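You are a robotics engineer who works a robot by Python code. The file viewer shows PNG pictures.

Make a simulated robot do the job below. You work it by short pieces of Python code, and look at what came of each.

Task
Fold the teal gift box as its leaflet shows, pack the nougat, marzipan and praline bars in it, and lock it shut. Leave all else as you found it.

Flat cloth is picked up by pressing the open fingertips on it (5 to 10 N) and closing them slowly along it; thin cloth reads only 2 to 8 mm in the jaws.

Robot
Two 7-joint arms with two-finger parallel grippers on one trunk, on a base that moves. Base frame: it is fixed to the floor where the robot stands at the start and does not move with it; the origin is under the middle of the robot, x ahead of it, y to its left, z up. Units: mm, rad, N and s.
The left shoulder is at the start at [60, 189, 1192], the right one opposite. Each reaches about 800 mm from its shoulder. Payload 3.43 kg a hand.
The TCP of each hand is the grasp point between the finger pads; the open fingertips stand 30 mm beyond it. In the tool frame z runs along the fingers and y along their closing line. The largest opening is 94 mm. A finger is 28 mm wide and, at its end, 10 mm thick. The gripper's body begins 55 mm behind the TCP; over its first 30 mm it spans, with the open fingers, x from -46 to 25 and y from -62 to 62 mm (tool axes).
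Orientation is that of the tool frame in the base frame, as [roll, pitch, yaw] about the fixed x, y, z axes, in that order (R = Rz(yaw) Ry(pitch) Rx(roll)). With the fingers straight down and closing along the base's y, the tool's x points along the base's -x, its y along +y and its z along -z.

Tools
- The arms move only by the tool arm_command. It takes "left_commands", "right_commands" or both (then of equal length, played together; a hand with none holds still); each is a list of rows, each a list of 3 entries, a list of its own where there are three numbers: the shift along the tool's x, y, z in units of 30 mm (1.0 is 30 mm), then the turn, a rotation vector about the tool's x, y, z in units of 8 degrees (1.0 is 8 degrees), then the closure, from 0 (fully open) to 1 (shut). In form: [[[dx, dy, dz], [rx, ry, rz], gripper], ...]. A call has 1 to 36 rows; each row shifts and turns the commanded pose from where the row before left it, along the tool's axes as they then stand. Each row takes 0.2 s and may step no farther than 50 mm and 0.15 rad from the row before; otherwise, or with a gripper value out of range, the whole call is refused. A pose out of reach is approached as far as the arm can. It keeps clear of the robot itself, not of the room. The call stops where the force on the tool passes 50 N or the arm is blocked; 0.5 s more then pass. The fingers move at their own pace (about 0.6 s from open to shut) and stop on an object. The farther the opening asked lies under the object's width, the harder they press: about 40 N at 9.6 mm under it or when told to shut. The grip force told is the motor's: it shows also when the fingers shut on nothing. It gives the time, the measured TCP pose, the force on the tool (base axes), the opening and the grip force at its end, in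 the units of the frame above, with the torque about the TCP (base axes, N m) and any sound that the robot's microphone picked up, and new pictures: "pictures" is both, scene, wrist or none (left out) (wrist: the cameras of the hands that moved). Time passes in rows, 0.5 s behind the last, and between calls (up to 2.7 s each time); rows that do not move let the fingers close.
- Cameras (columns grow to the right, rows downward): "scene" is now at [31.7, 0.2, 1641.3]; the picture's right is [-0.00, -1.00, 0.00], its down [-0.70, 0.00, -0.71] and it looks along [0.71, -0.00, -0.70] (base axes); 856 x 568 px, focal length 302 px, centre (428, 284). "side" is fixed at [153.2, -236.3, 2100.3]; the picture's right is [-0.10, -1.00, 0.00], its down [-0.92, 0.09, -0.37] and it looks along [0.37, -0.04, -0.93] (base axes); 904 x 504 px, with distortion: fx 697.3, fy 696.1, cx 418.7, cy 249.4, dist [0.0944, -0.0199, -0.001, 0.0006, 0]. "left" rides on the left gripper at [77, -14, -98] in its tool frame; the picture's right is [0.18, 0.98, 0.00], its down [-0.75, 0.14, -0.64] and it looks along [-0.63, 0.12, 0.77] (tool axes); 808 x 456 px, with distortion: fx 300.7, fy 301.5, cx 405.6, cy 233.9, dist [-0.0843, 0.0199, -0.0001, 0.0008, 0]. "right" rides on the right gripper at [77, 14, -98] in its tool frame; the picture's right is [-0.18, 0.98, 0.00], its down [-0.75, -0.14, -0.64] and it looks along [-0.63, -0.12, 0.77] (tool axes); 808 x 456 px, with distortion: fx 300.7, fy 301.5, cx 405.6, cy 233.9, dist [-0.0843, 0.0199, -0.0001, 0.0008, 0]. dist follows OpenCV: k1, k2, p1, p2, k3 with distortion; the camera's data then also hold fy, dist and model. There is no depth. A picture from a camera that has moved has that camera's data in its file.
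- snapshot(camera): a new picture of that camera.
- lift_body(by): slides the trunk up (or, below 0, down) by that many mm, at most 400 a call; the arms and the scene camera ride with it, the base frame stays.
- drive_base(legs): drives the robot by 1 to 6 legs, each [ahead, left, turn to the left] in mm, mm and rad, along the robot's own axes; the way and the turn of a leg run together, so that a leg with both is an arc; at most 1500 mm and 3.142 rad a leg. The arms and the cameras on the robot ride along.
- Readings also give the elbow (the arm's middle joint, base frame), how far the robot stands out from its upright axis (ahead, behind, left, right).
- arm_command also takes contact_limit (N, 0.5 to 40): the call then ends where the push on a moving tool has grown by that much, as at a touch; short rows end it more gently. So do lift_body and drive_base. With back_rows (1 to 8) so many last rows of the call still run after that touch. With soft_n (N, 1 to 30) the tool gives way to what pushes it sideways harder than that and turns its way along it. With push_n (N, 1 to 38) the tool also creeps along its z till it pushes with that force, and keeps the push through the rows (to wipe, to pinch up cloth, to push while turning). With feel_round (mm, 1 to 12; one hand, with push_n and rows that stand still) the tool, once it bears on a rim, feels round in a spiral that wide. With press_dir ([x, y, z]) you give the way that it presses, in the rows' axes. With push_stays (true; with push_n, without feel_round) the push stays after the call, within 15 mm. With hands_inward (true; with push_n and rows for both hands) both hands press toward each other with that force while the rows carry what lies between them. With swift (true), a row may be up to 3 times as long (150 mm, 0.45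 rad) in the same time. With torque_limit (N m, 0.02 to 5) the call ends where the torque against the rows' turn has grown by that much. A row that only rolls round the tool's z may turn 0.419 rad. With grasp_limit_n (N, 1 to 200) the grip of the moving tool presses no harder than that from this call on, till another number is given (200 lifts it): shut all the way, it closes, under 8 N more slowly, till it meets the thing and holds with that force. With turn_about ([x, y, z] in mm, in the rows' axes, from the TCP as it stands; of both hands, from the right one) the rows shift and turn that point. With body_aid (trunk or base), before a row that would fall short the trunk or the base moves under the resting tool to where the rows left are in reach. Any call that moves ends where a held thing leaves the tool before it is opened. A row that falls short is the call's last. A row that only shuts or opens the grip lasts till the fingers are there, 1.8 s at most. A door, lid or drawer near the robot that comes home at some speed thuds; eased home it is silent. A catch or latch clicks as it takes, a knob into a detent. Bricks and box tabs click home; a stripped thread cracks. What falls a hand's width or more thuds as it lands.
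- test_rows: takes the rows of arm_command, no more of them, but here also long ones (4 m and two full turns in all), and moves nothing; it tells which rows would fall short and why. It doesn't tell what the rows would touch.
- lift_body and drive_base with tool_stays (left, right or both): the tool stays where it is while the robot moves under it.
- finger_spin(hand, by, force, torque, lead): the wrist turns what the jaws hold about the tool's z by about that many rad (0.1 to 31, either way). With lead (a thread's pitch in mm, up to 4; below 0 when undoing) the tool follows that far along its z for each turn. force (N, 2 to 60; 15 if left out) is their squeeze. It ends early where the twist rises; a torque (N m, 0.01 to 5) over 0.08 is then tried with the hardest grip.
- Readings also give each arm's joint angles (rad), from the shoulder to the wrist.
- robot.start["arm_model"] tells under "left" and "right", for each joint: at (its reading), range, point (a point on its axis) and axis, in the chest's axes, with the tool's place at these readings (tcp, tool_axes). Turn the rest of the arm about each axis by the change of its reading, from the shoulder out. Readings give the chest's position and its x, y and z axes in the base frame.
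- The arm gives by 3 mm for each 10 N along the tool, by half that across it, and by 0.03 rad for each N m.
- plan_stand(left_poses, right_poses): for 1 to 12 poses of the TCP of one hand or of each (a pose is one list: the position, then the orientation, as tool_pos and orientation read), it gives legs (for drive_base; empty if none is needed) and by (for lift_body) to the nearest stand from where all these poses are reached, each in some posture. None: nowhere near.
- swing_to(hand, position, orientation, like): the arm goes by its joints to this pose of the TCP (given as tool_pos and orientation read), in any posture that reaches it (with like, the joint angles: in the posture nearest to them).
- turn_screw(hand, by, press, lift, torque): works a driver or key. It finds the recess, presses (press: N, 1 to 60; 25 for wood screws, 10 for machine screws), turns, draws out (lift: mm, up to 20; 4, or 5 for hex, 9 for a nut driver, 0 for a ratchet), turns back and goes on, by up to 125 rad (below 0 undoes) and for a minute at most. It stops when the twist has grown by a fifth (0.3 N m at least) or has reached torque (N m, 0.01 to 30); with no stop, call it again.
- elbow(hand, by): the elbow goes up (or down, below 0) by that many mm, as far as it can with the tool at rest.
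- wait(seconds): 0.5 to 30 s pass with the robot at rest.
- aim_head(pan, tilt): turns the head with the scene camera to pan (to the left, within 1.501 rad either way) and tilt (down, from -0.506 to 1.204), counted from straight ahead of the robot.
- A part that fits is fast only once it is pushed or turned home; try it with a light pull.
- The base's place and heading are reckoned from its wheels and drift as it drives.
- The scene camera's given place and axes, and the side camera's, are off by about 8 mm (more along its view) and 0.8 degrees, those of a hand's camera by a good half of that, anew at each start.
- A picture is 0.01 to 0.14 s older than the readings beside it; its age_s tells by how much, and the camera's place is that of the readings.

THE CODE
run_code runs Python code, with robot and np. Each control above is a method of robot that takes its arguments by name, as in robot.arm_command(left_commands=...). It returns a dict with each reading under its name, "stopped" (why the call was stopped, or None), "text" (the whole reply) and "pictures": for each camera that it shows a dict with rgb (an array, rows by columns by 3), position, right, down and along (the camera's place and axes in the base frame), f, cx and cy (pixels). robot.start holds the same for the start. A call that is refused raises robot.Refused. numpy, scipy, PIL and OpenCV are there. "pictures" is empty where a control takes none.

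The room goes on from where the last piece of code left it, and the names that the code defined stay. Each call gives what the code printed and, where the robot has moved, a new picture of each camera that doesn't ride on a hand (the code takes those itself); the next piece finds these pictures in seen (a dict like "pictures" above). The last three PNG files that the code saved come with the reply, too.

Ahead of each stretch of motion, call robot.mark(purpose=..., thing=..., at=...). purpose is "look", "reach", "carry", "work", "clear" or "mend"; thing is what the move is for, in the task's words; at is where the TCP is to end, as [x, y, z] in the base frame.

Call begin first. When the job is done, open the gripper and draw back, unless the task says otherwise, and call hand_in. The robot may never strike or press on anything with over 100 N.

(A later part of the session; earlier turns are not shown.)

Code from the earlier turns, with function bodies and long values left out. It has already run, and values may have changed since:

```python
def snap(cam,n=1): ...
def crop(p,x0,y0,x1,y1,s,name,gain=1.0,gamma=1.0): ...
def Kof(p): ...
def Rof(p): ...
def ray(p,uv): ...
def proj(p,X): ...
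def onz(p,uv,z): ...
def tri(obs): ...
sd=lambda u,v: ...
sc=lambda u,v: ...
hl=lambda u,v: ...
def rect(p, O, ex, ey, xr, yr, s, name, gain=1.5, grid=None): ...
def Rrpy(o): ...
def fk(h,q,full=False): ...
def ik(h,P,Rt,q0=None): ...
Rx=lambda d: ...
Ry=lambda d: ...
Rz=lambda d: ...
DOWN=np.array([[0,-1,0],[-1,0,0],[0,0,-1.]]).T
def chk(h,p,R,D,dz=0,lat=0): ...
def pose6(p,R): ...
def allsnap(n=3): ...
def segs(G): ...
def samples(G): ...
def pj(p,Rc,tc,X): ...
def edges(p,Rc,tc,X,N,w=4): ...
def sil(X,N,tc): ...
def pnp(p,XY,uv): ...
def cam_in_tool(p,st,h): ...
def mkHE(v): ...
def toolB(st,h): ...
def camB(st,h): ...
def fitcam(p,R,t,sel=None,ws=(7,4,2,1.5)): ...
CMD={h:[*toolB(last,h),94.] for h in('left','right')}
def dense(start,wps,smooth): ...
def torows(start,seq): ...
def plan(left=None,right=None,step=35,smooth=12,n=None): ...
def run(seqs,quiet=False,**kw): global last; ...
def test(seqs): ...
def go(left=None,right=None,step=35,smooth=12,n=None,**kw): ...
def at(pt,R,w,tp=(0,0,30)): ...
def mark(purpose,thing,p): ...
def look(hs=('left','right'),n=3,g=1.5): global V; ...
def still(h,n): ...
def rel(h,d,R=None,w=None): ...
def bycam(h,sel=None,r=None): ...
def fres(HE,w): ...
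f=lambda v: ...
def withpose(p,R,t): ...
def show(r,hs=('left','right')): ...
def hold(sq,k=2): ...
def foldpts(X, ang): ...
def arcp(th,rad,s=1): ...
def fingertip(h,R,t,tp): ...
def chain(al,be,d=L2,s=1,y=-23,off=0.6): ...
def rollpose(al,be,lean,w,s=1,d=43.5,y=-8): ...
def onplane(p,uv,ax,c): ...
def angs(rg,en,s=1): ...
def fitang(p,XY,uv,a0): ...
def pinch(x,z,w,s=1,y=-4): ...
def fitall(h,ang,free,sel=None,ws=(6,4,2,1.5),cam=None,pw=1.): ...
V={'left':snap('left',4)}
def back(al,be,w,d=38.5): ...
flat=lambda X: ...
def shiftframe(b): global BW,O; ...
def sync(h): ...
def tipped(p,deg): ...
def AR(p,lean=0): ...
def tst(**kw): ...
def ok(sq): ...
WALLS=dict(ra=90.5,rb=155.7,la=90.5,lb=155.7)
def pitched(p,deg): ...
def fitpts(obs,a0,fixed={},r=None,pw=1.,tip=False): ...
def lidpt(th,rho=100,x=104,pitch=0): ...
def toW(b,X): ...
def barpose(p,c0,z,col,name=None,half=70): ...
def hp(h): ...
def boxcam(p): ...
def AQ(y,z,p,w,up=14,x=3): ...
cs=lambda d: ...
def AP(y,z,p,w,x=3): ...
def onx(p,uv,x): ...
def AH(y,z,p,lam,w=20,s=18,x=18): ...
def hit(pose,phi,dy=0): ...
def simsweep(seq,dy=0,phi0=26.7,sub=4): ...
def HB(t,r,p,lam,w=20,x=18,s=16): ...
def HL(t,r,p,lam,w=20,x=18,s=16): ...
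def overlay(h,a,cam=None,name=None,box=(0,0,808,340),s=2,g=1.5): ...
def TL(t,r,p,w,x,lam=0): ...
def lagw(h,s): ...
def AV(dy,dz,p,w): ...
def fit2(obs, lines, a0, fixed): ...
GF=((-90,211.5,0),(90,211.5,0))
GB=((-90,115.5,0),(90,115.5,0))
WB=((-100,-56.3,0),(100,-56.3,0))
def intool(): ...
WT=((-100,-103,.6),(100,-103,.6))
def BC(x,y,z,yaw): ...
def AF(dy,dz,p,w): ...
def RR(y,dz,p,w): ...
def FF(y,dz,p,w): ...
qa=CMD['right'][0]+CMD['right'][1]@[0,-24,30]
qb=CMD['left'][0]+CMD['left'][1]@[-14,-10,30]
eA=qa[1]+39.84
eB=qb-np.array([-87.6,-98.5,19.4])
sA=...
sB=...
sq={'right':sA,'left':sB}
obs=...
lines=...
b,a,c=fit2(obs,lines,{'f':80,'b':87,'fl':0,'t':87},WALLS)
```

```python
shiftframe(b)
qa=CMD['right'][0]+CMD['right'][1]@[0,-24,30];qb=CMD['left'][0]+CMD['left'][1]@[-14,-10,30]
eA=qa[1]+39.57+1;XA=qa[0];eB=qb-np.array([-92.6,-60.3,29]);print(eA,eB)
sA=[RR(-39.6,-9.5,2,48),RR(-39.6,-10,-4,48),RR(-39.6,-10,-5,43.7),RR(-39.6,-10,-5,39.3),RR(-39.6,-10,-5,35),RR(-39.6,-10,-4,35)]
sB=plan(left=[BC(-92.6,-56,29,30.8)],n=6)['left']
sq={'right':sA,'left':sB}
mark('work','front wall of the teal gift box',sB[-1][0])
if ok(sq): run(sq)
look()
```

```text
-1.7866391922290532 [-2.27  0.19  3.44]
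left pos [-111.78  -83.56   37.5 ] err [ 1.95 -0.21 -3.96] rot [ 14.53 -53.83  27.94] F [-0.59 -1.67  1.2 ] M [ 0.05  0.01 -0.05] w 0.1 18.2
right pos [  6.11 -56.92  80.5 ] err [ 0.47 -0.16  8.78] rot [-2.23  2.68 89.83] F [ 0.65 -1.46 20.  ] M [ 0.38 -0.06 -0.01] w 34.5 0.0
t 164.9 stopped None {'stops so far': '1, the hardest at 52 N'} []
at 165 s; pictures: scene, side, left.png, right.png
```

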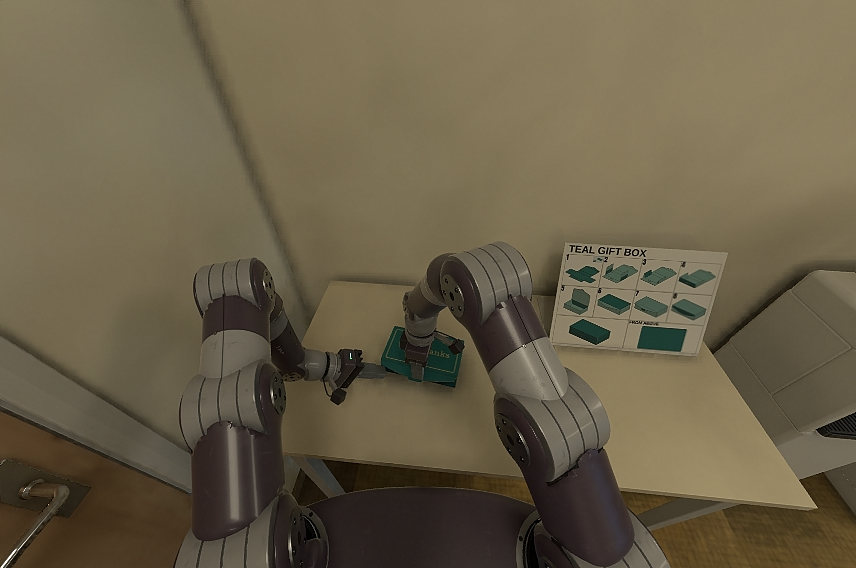

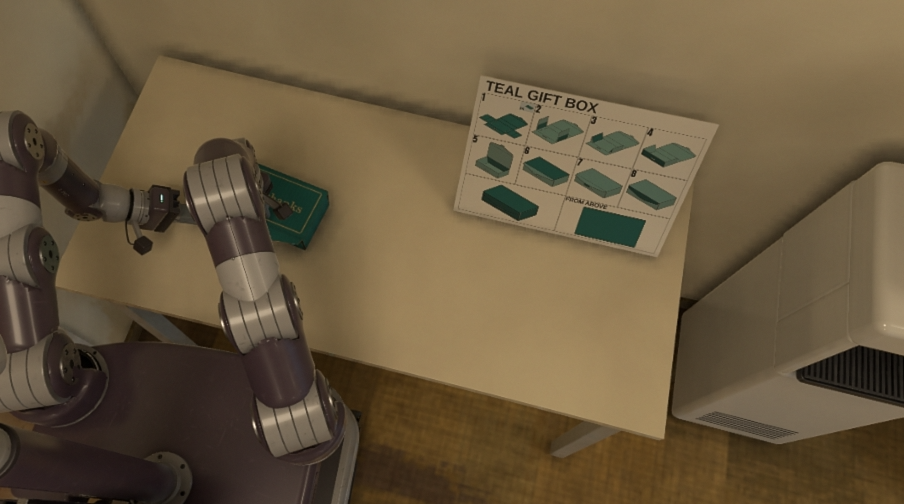

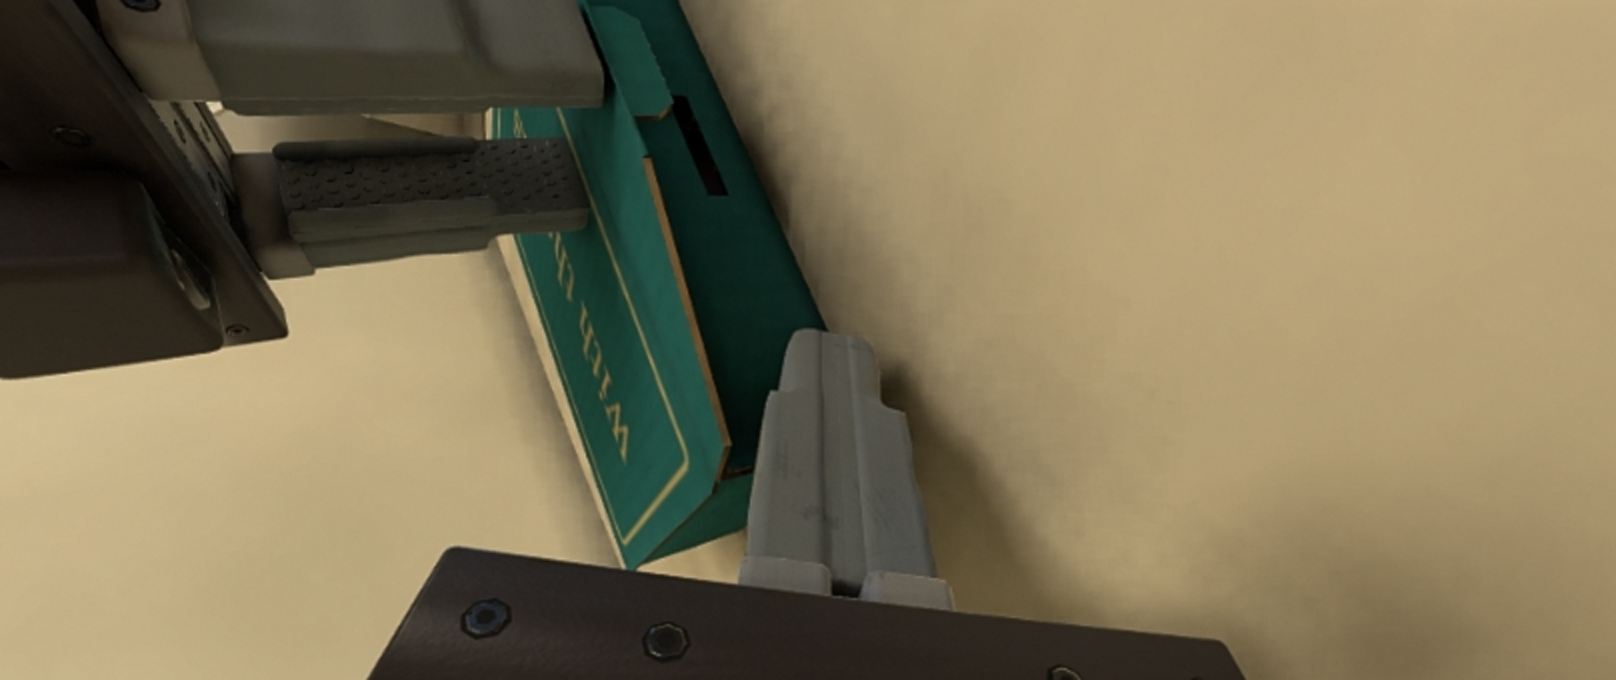

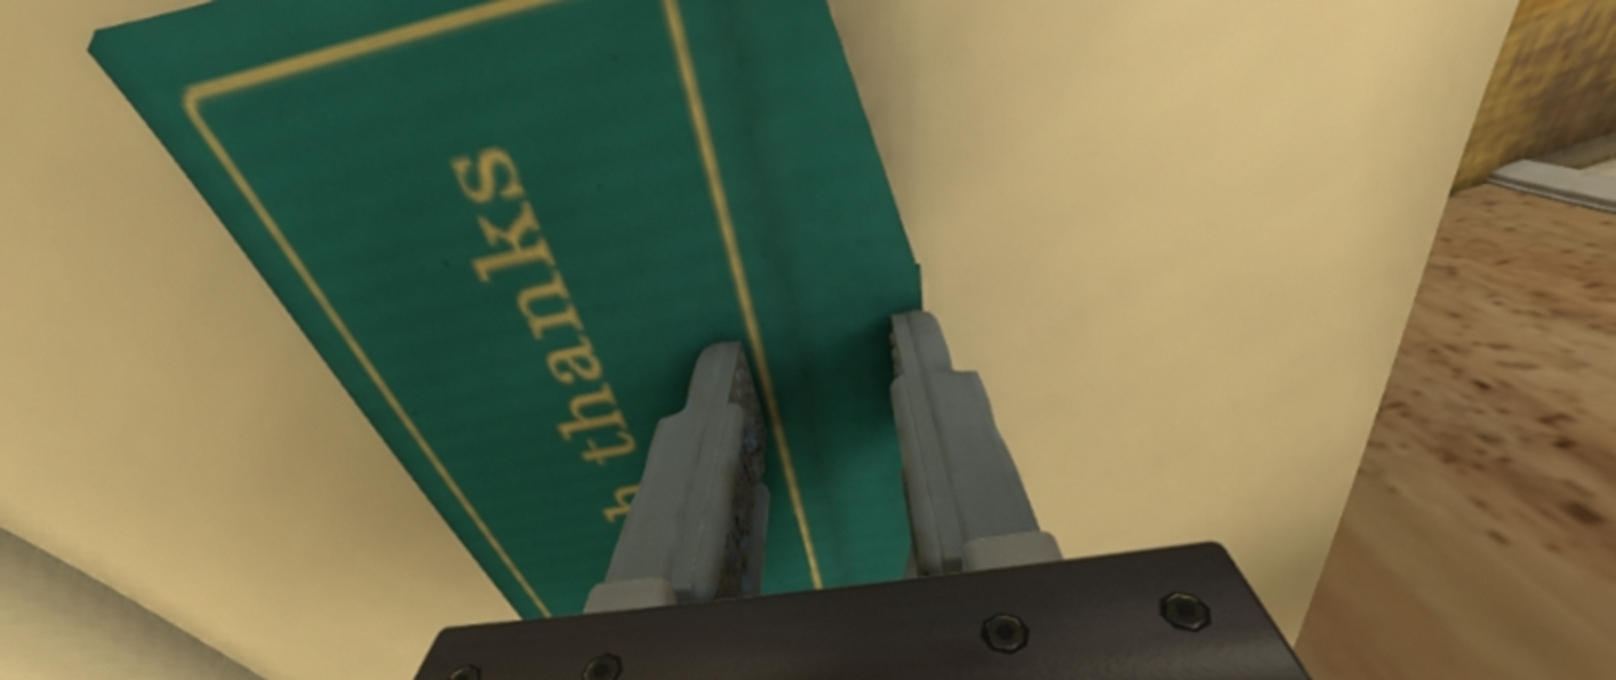

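```python
obs={'right':[((92,115.5,0),(188,98)),((30,251),(916,264))],
'left':[((-92,211.5,0),(686,467)),((-92,115.5,0),(626,543)),((-30,251),(647,158)),((-18,252),(635,118)),((-13.5,263.7),(673,103)),((13.5,263.7),(639,23)),((-97.5,233.5),(728,443)),((-19.5,-70.1,0),(729,195)),((-19.5,-77.1,0),(708,195)),((19.5,-70.1,0),(685,97))]}
lines={'right':[GF+(u,) for u in [(670,3),(754,343),(819,586)]]+[GB+(u,) for u in [(549,615)]],'left':[GF+(u,) for u in [(560,110),(592,205)]]+[WB+(u,) for u in [(678,2),(826,328)]]+[((-110,-54.1),(-145,-54.1),u) for u in [(724,478),(752,471)]]}
b,a,c=fit2(obs,lines,{'f':86,'b':83,'fl':0,'t':87},WALLS);intool()
crop(V['left'],320,190,400,270,13,'l.png',3)
for pp,ln in ((0,0),(10,0),(10,-15),(18,-20)):
    RBk=Ry(ln)@Rx(pp)@DOWN
    print(pp,ln,tst(left=[rel('left',[-35,-10,30]),at([-110,40,110],Ry(-30)@Rx(pp)@Rz(12)@DOWN,30),at([0,88,80],RBk,50),at([5,72,25],RBk,50)]))
```

```text
box [ 0.73 -1.07 -0.8 ] {'f': 85.7, 'b': 82.2, 'fl': -1.0, 't': 85.0} res [-0.7  0.4 -0.9  0.6 -0.4 -1.3 -0.  -0.6  2.  -3.3 -0.7  0.7 -0.4 -0.1 -0.4  0.1  0.9 -0.2  0.9  0.5 -1.2  2.7 -0.5  0.2 -0.3 -0.3 -0.1 -0.3  0.3 -0.8  0.5
  0.5 -0.  -0.4]
rear pad [  5.2  -40.78  50.46] front pad [  5.72 -75.23  52.27] B corner [-91.31 -55.81  28.49]
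L,F,T,tip,walltop [[62.7, 49.6], [-51.8, 49.2], [-82.8, 49.7], [-84.1, 37.1], [-59.5, 47.5]]
tip,T,F in tool [[-5.8, 25.2, 45.7], [-5.8, 24.6, 33.0], [-5.4, -6.4, 31.8]]
0 0 (11, 'left hand would fall short: row 5, 6, 7, 8, 9, 10, 11 (row 5: joint 6 at its end (1 is at the shoulder); short by 31.0 mm and 0.105 rad; no clear posture reaches the last pose from here; it does with the base 0.0 mm ahead and -100.0 to the left; it does with t')
10 0 (11, 'left hand would fall short: row 8, 9, 10 (row 8: the arm would meet the other arm; short by 18.0 mm and 0.087 rad; no clear posture reaches the last pose from here; it does with the base -71.0 mm ahead and -71.0 to the left; it does with the tool turned by [-0')
10 -15 (10, 'left hand would fall short: row 8 (row 8: the arm would meet the other arm; short by 25.0 mm and 0.07 rad; no clear posture reaches the last pose from here; it does with the base 0.0 mm ahead and -100.0 to the left; it does with the tool turned by [-0.227, 0.1')
18 -20 (10, 'left hand would fall short: row 8 (row 8: the arm would meet the other arm; short by 4.0 mm and 0.017 rad; another posture of the arm reaches the last pose; with body_aid the robot looks for a place from which the rows are in reach)')
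at 165 s; pictures: scene, side, l.png
```

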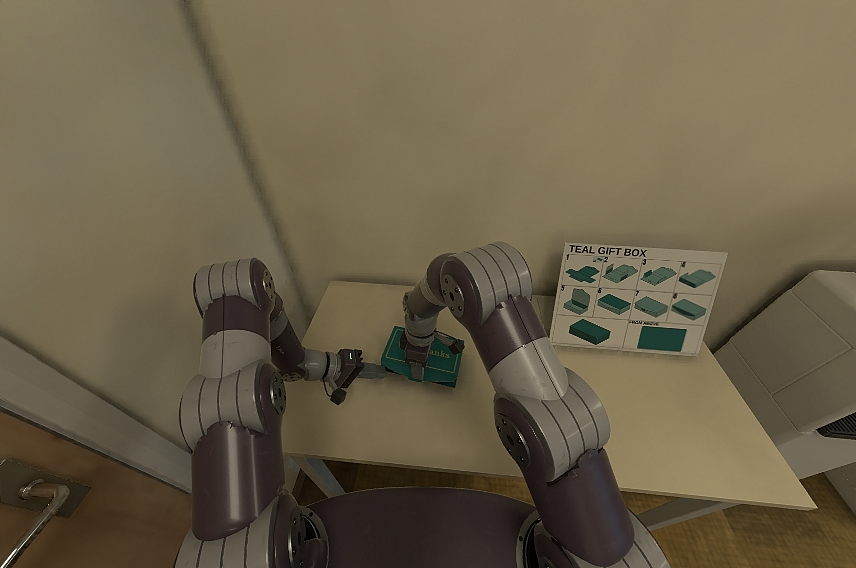

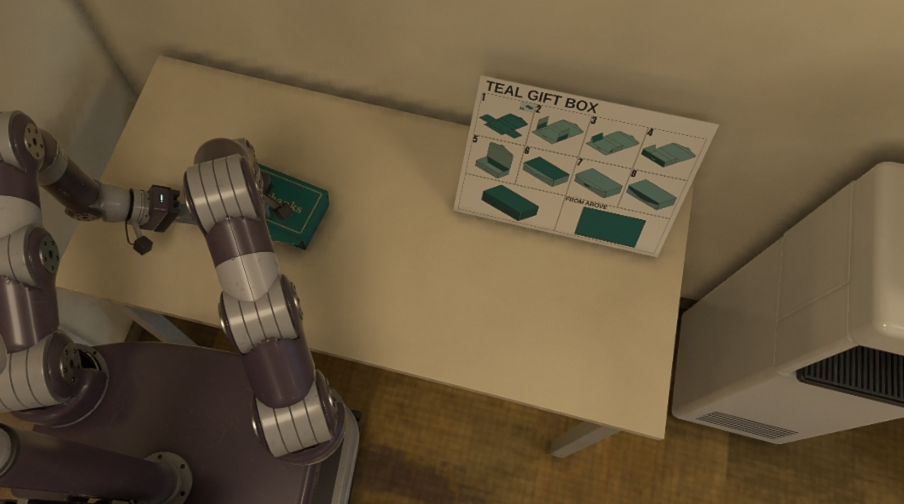

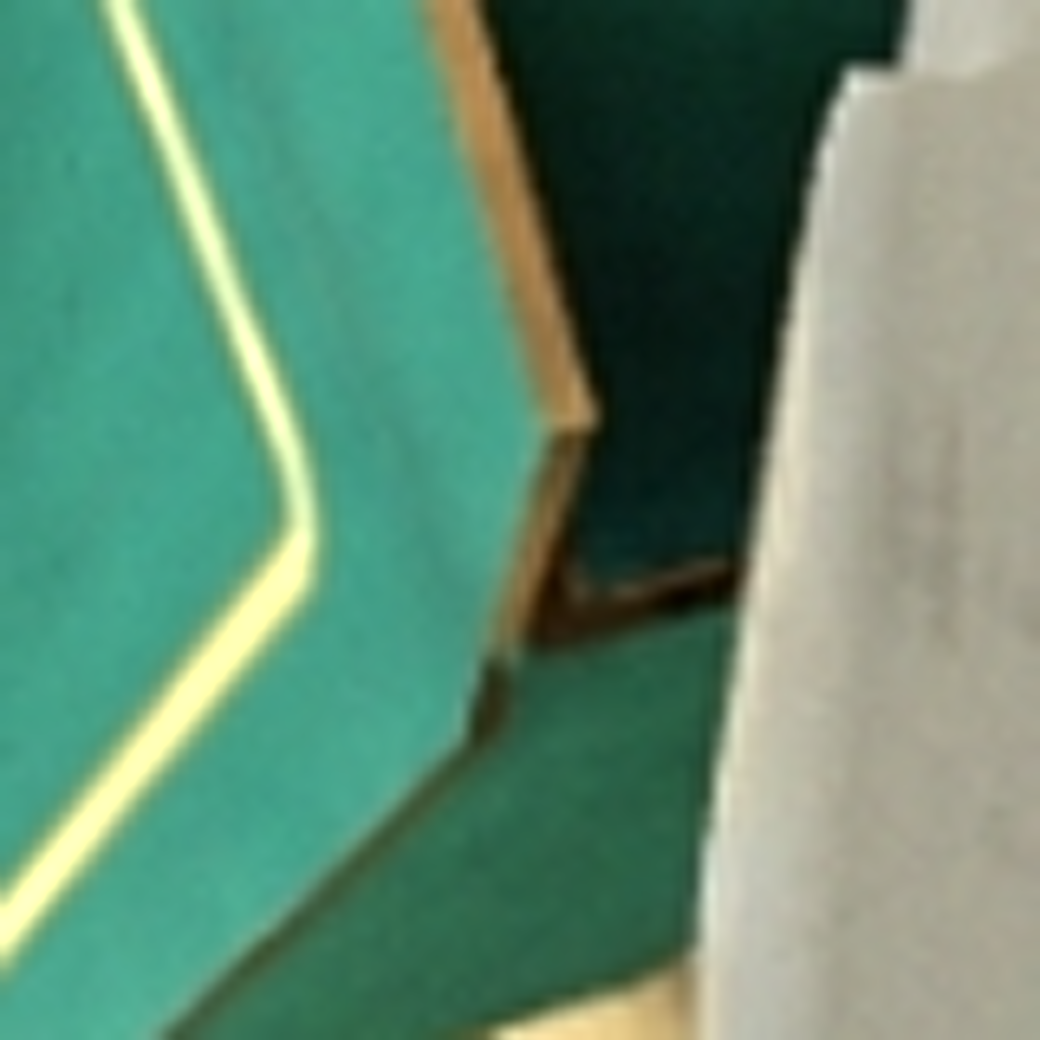

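```python
from scipy.ndimage import map_coordinates
Vr=snap('right',8);im=np.array(Vr['rgb'],float)
ys=np.arange(-36,-88,-.5);prof=[]
for y in ys:
    X=np.c_[np.arange(23,29.5,.5),np.full(13,y),np.full(13,50.)] if y<-70 else np.c_[np.arange(24,76,4.),np.full(13,y),np.full(13,49.9)]
    u=pj(V['right'],*c['right'],X);prof.append([map_coordinates(im[...,k],[u[:,1],u[:,0]],order=1).mean() for k in (0,1)])
for y,p_ in zip(ys,prof):
    if y>-60 or y<-80: print(y,np.round(p_,1))
```

```text
-36.0 [19.2 50. ]
-36.5 [19.1 50.1]
-37.0 [19.1 49.9]
-37.5 [19.1 50. ]
-38.0 [19.1 50.1]
-38.5 [19.1 50.3]
-39.0 [19. 50.]
-39.5 [19.1 50. ]
-40.0 [19.3 49.6]
-40.5 [21.  49.4]
-41.0 [27.6 51.3]
-41.5 [40.2 55.6]
-42.0 [59.  64.5]
-42.5 [79.9 76.9]
-43.0 [88.3 81.4]
-43.5 [80.8 76.7]
-44.0 [65.4 68.7]
-44.5 [45.7 59.1]
-45.0 [30.3 52.4]
-45.5 [23.8 51.2]
-46.0 [21.4 51.2]
-46.5 [20.6 51.1]
-47.0 [20.4 51.1]
-47.5 [20.5 50.9]
-48.0 [20.4 50.4]
-48.5 [20.3 49.9]
-49.0 [20.3 49.5]
-49.5 [20.3 49. ]
-50.0 [20.1 48.3]
-50.5 [20.1 47.8]
-51.0 [20.1 47.3]
-51.5 [20.2 47. ]
-52.0 [20.1 46.6]
-52.5 [19.9 46.3]
-53.0 [19.9 46.3]
-53.5 [20.1 46.6]
-54.0 [20.3 47. ]
-54.5 [20.3 47.6]
-55.0 [20.4 48.3]
-55.5 [20.6 49. ]
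-56.0 [20.7 49.5]
-56.5 [20.8 50. ]
-57.0 [20.9 50.6]
-57.5 [20.8 51.2]
-58.0 [21.  51.7]
-58.5 [20.9 51.9]
-59.0 [20.9 52. ]
-59.5 [20.7 52.1]
-80.5 [20.4 50.2]
-81.0 [20.5 50.4]
-81.5 [21.  50.8]
-82.0 [21.9 51.2]
-82.5 [22.  50.8]
-83.0 [23.4 49.5]
-83.5 [31.8 50.3]
-84.0 [63.4 70. ]
-84.5 [101.   96.5]
-85.0 [113.5 103.2]
-85.5 [114.6 102.8]
-86.0 [114.6 102.5]
-86.5 [114.8 102.6]
-87.0 [115.5 103.3]
-87.5 [116.3 104.2]
at 165 s; pictures: none, as the robot has not moved
```

```python
sA=[RR(-39.6,-9.5,1,35),RR(-39.8,-9,7,35),RR(-40.2,-8.3,13,35),RR(-40.8,-7.6,19,35),RR(-41.6,-7.2,25,35),RR(-42.6,-7,30.5,35),RR(-43.4,-7,34.5,35),RR(-43.6,-7,36,35)]
sq={'right':sA}
mark('work','flap of the teal gift box',sA[-1][0])
if ok(sq): run(sq)
look()
```

```text
left pos [-111.58  -82.44   38.4 ] err [ 2.16  0.91 -3.06] rot [ 14.6  -53.69  27.9 ] F [-0.19  0.8  -0.8 ] M [-0.    0.01  0.  ] w 0.1 18.3
right pos [  5.59 -76.61  62.4 ] err [-0.05  0.57  4.85] rot [ 29.24 -29.2   86.4 ] F [ 1.13 -0.65 10.2 ] M [ 0.25 -0.03 -0.01] w 35.8 2.4
t 166.9 stopped None {'stops so far': '1, the hardest at 52 N'} []
at 167 s; pictures: scene, side, left.png, right.png
```

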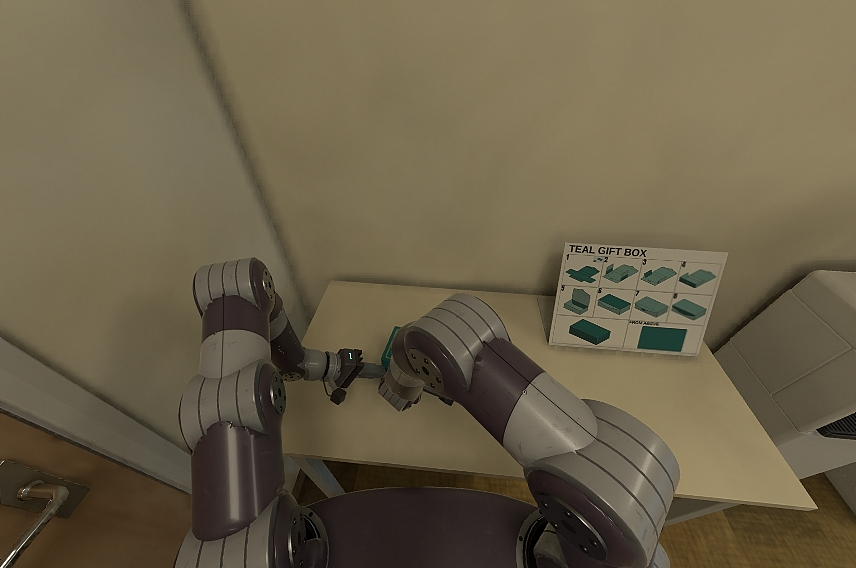

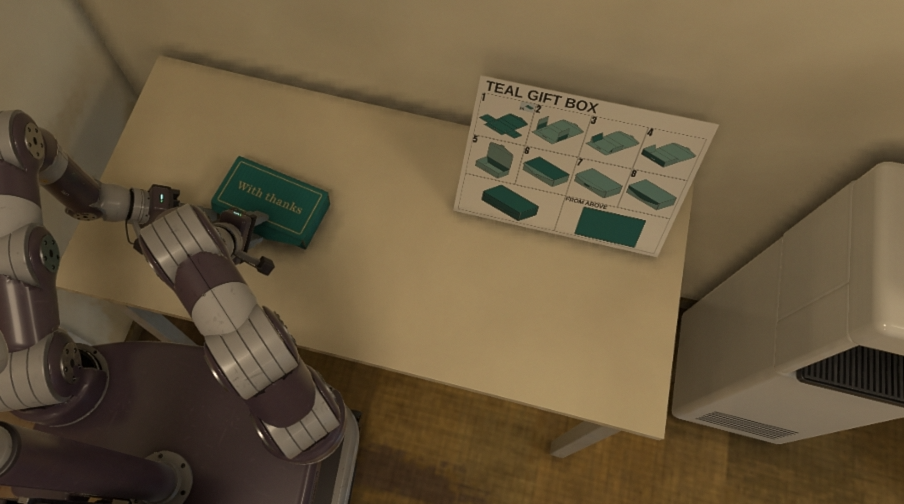

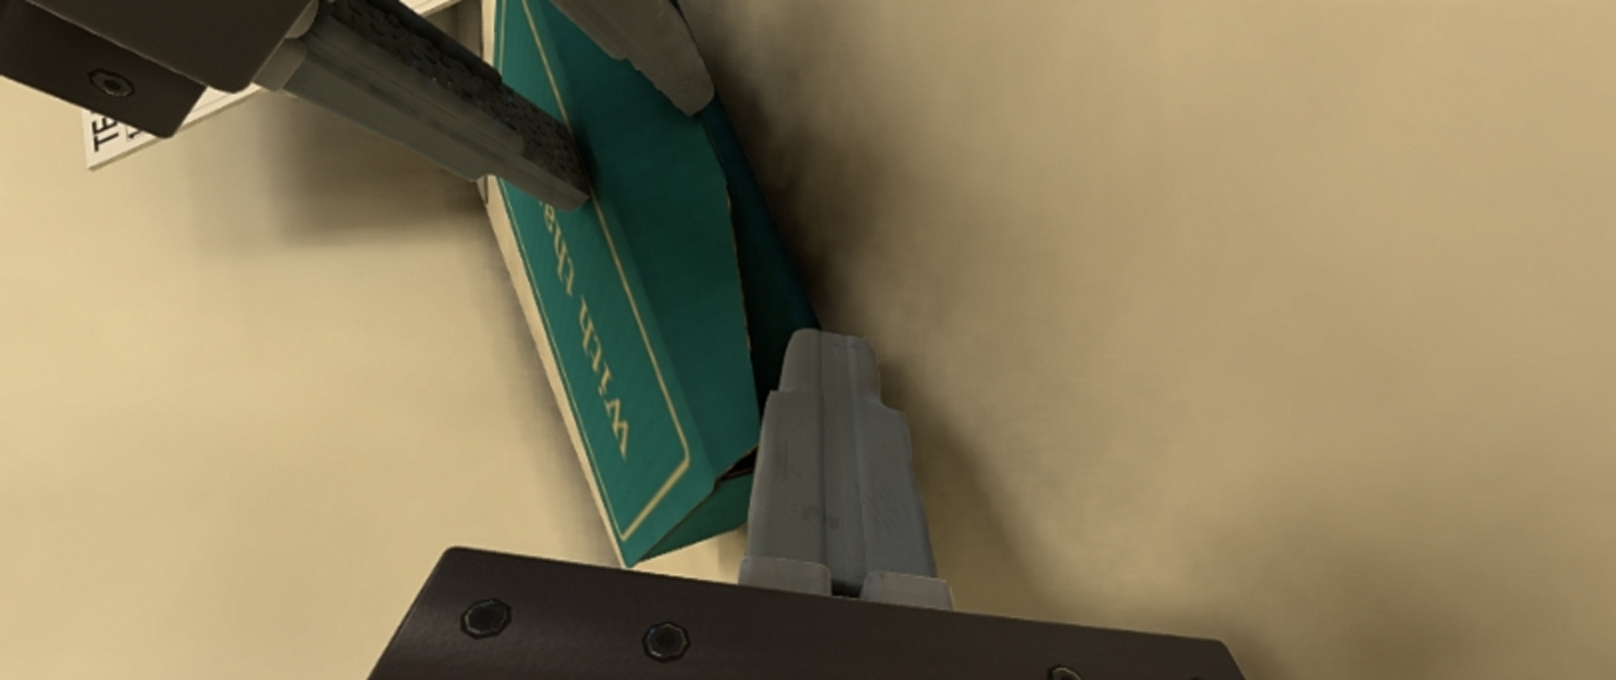

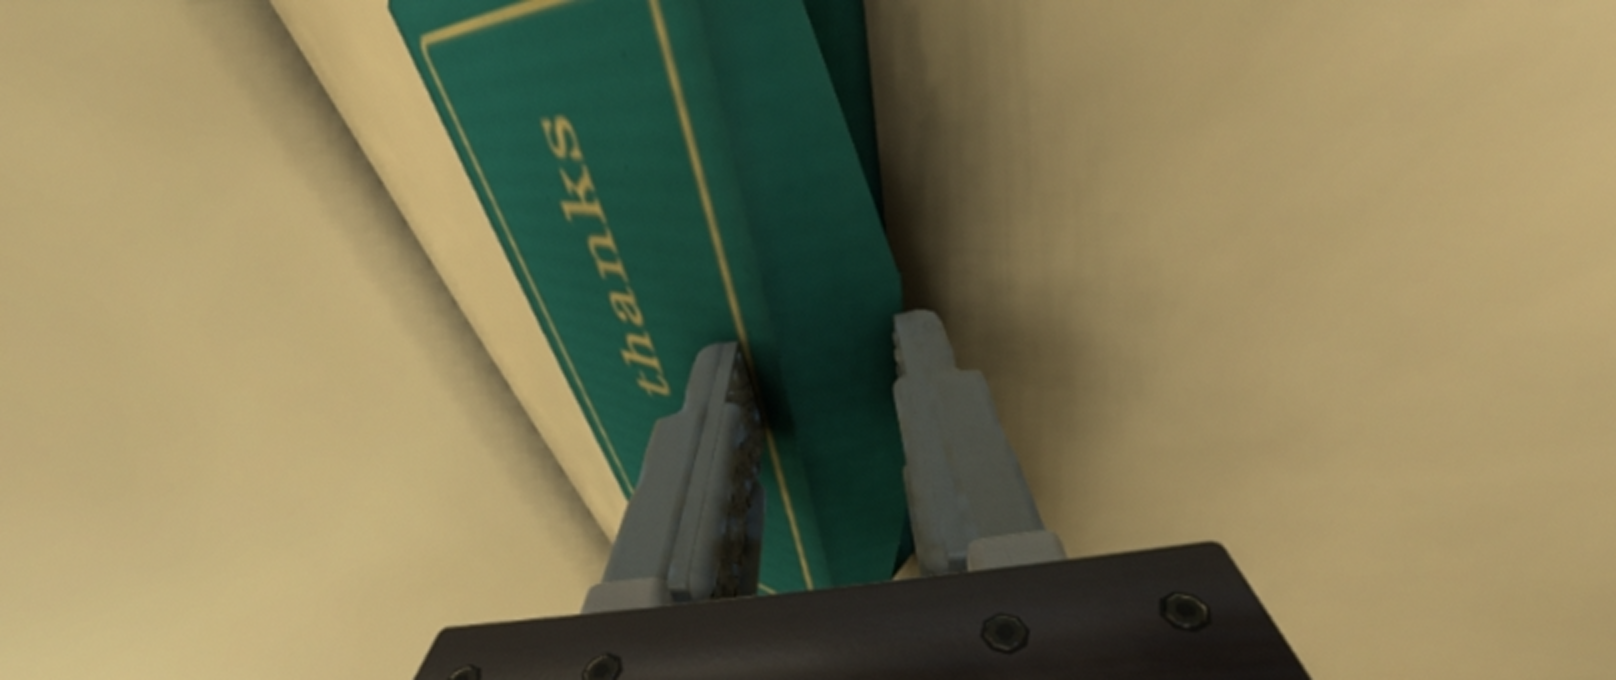

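```python
obs={'right':[((92,115.5,0),(423,42)),((30,251.5,0),(899,273))],
'left':[((-92,211.5,0),(687,462)),((-92,115.5,0),(624,539)),((-30,251.5,0),(727,183)),((-97.5,233.5,0),(757,444))]}
lines={'right':[GF+(u,) for u in [(656,3),(744,340),(811,586)]]+[GB+(u,) for u in [(630,494)]]+[WB+(u,) for u in [(864,5),(883,215)]]+[((30,251.5,0),(97.5,233.5,0),(804,3))],'left':[GF+(u,) for u in [(523,3),(596,205)]]+[WB+(u,) for u in [(677,2),(821,326)]]+[((-110,-54.1),(-145,-54.1),u) for u in [(724,478),(752,471)]]+[((-102,-50,0),(-102,50,0),u) for u in [(650,559),(745,523)]]}
b,a,c=fit2(obs,lines,{'b':85,'l':93,'fl':50},dict(WALLS,f=91,t=87));intool()
overlay('left',a,c['left'],box=(220,0,420,290),s=5,g=2.6)
crop(V['left'],320,190,400,270,13,'l.png',3)
for pp,ln in ((5,0),(10,0),(10,-15),(18,-20)):
    RBk=Ry(ln)@Rx(pp)@DOWN
    print(pp,ln,tst(left=[rel('left',[-35,-10,30]),at([-110,40,100],Ry(-30)@Rx(pp+8)@Rz(12)@DOWN,30),at([0,88,70],Rx(5)@RBk,50),at([5,72,25],RBk,50)]))
```

```text
box [ 1.26  0.95 -2.57] {'b': 86.4, 'l': 93.9, 'fl': 49.7} res [-0.7 -0.8  0.3  1.  -1.2 -0.4  1.  -1.4 -0.6 -0.5  2.1  1.  -2.  -2.1 -2.7  0.3  0.5 -0.4  0.7 -0.4  0.  -0.9  1.3  1.   0.4  6.8 -3.4]
rear pad [  5.82 -45.61  49.69] front pad [  6.81 -74.17  28.12] B corner [-91.6  -59.23  28.69]
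L,F,T,tip,walltop [[59.1, 50.0], [-55.4, 49.5], [-75.3, 25.8], [-66.0, 17.1], [-55.2, 47.6]]
tip,T,F in tool [[-6.5, 17.9, 43.8], [-6.8, 20.0, 31.3], [-6.2, -10.2, 24.4]]
5 0 (10, 'every row is in reach')
10 0 (10, 'every row is in reach')
10 -15 (10, 'every row is in reach')
18 -20 (9, 'every row is in reach')
at 167 s; pictures: scene, side, left_ov.png, l.png
```

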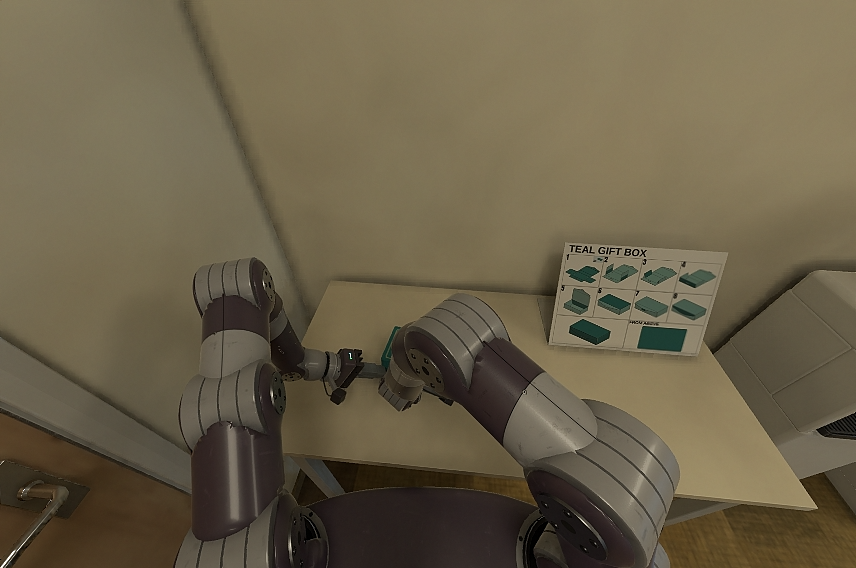

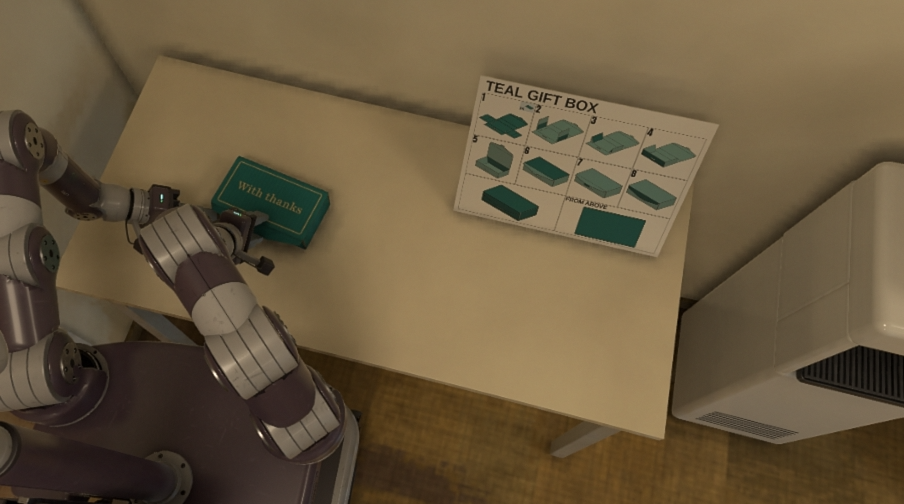

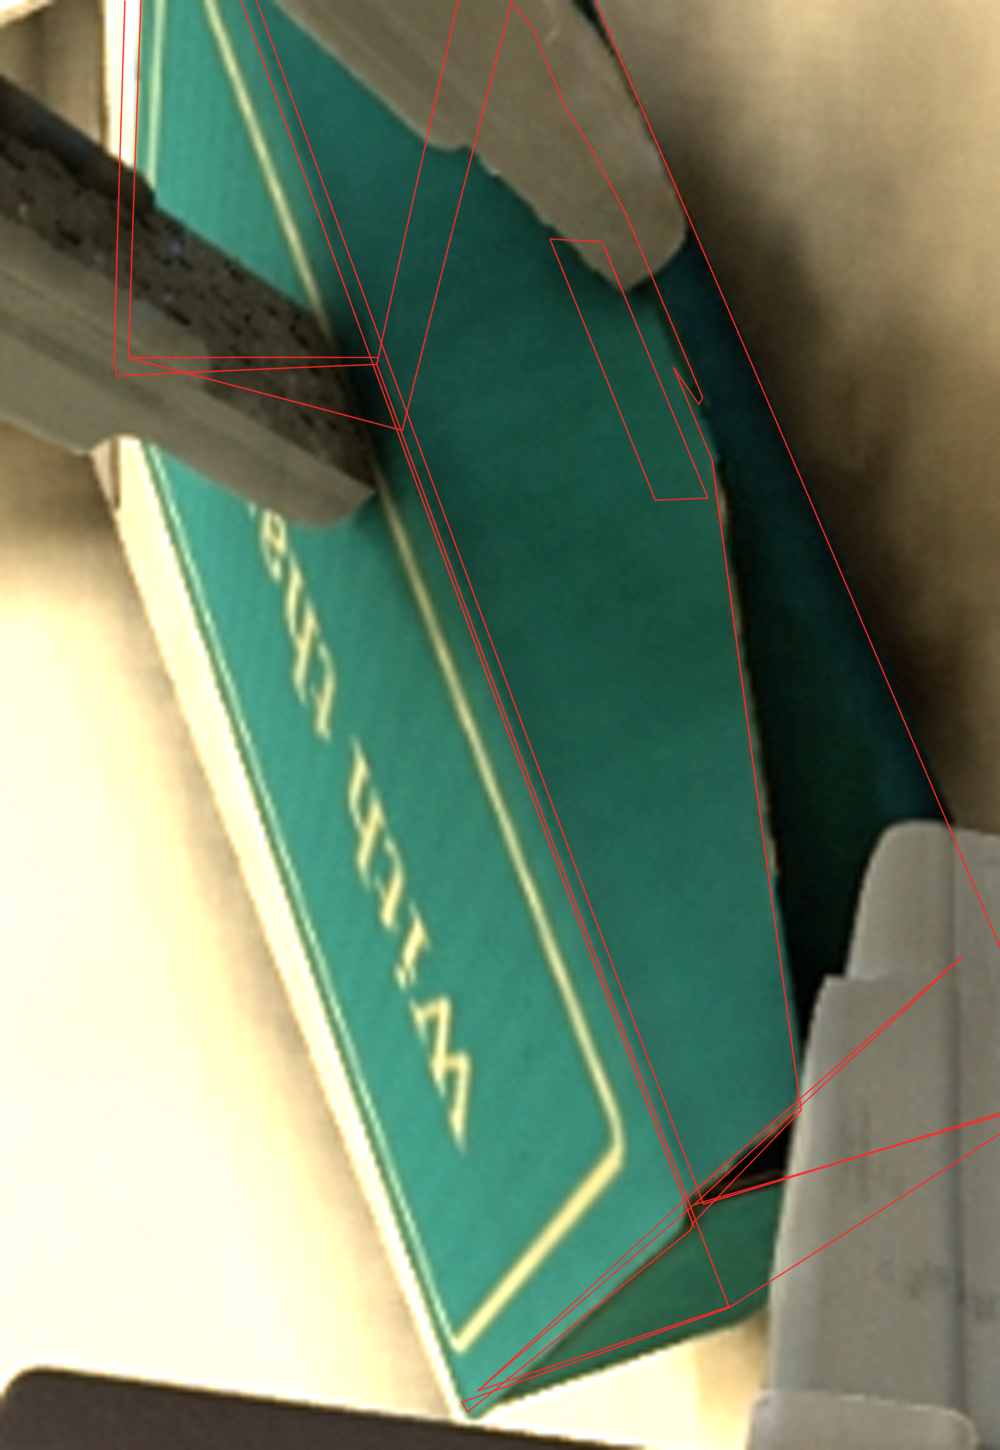

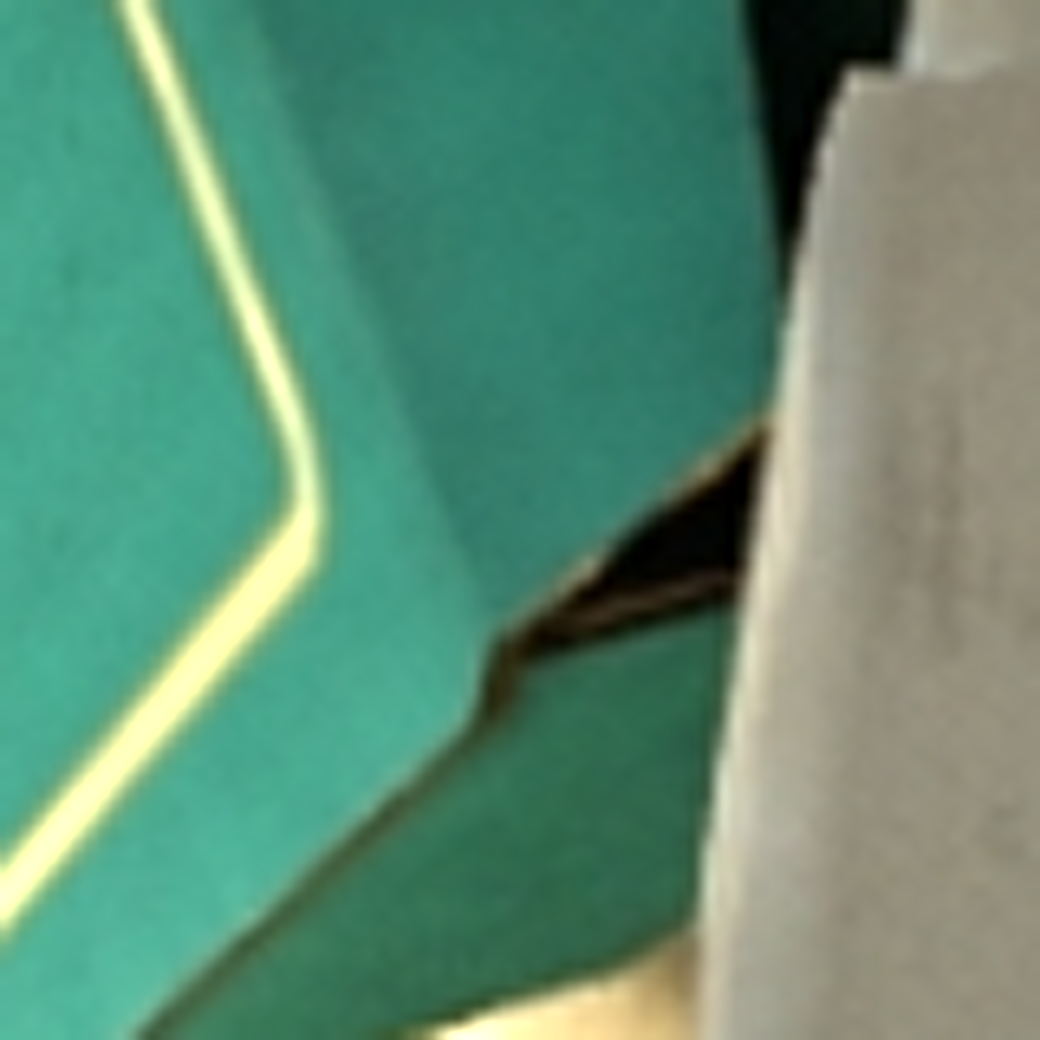

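```python
shiftframe([1.0,0.6,-2.1])
qa=CMD['right'][0]+CMD['right'][1]@[0,-17.5,30];eA=qa[1]+45.6;XA=qa[0];print(qa)
RBk=Rx(4)@DOWN
wB=[rel('left',[-28,-10,20]),at([-125,35,82],Ry(-30)@Rx(13)@Rz(12)@DOWN,25),at([-20,97,64],Rx(9)@DOWN,50),at([4,81,30],RBk,50)]
sq=plan(left=wB,step=30,smooth=14)
n=len(sq['left']);sq['right']=[RR(-45.6,-7.3,36.5,31.8)]+[RR(-45.6,-7.5,37.5,31.8)]*(n-1)
for s in sq['left']: print((s[0]+s[1]@[0,0,30]).round(),end=' ')
mark('reach','back wall of the teal gift box',wB[-1][0])
if ok(sq): run(sq)
look()
```

```text
[  6.32 -45.79  43.57]
[-102.  -78.   32.] [-117.  -74.   46.] [-120.  -51.   55.] [-121.  -25.   63.] [-123.    1.   71.] [-123.   26.   78.] [-112.   42.   79.] [-94.  53.  76.] [-75.  64.  72.] [-57.  75.  69.] [-39.  86.  67.] [-21.  93.  60.] [-4. 86. 41.] [ 4. 81. 30.] TEST: left hand would fall short: row 14 (row 14: the arm would meet the other arm; short by 7.0 mm and 0.017 rad; the last pose is in reach with the trunk moved by -50.0 mm; with body_aid the robot looks for a place from which the rows are in reach)
at 167 s; pictures: scene, side, left.png, right.png
```

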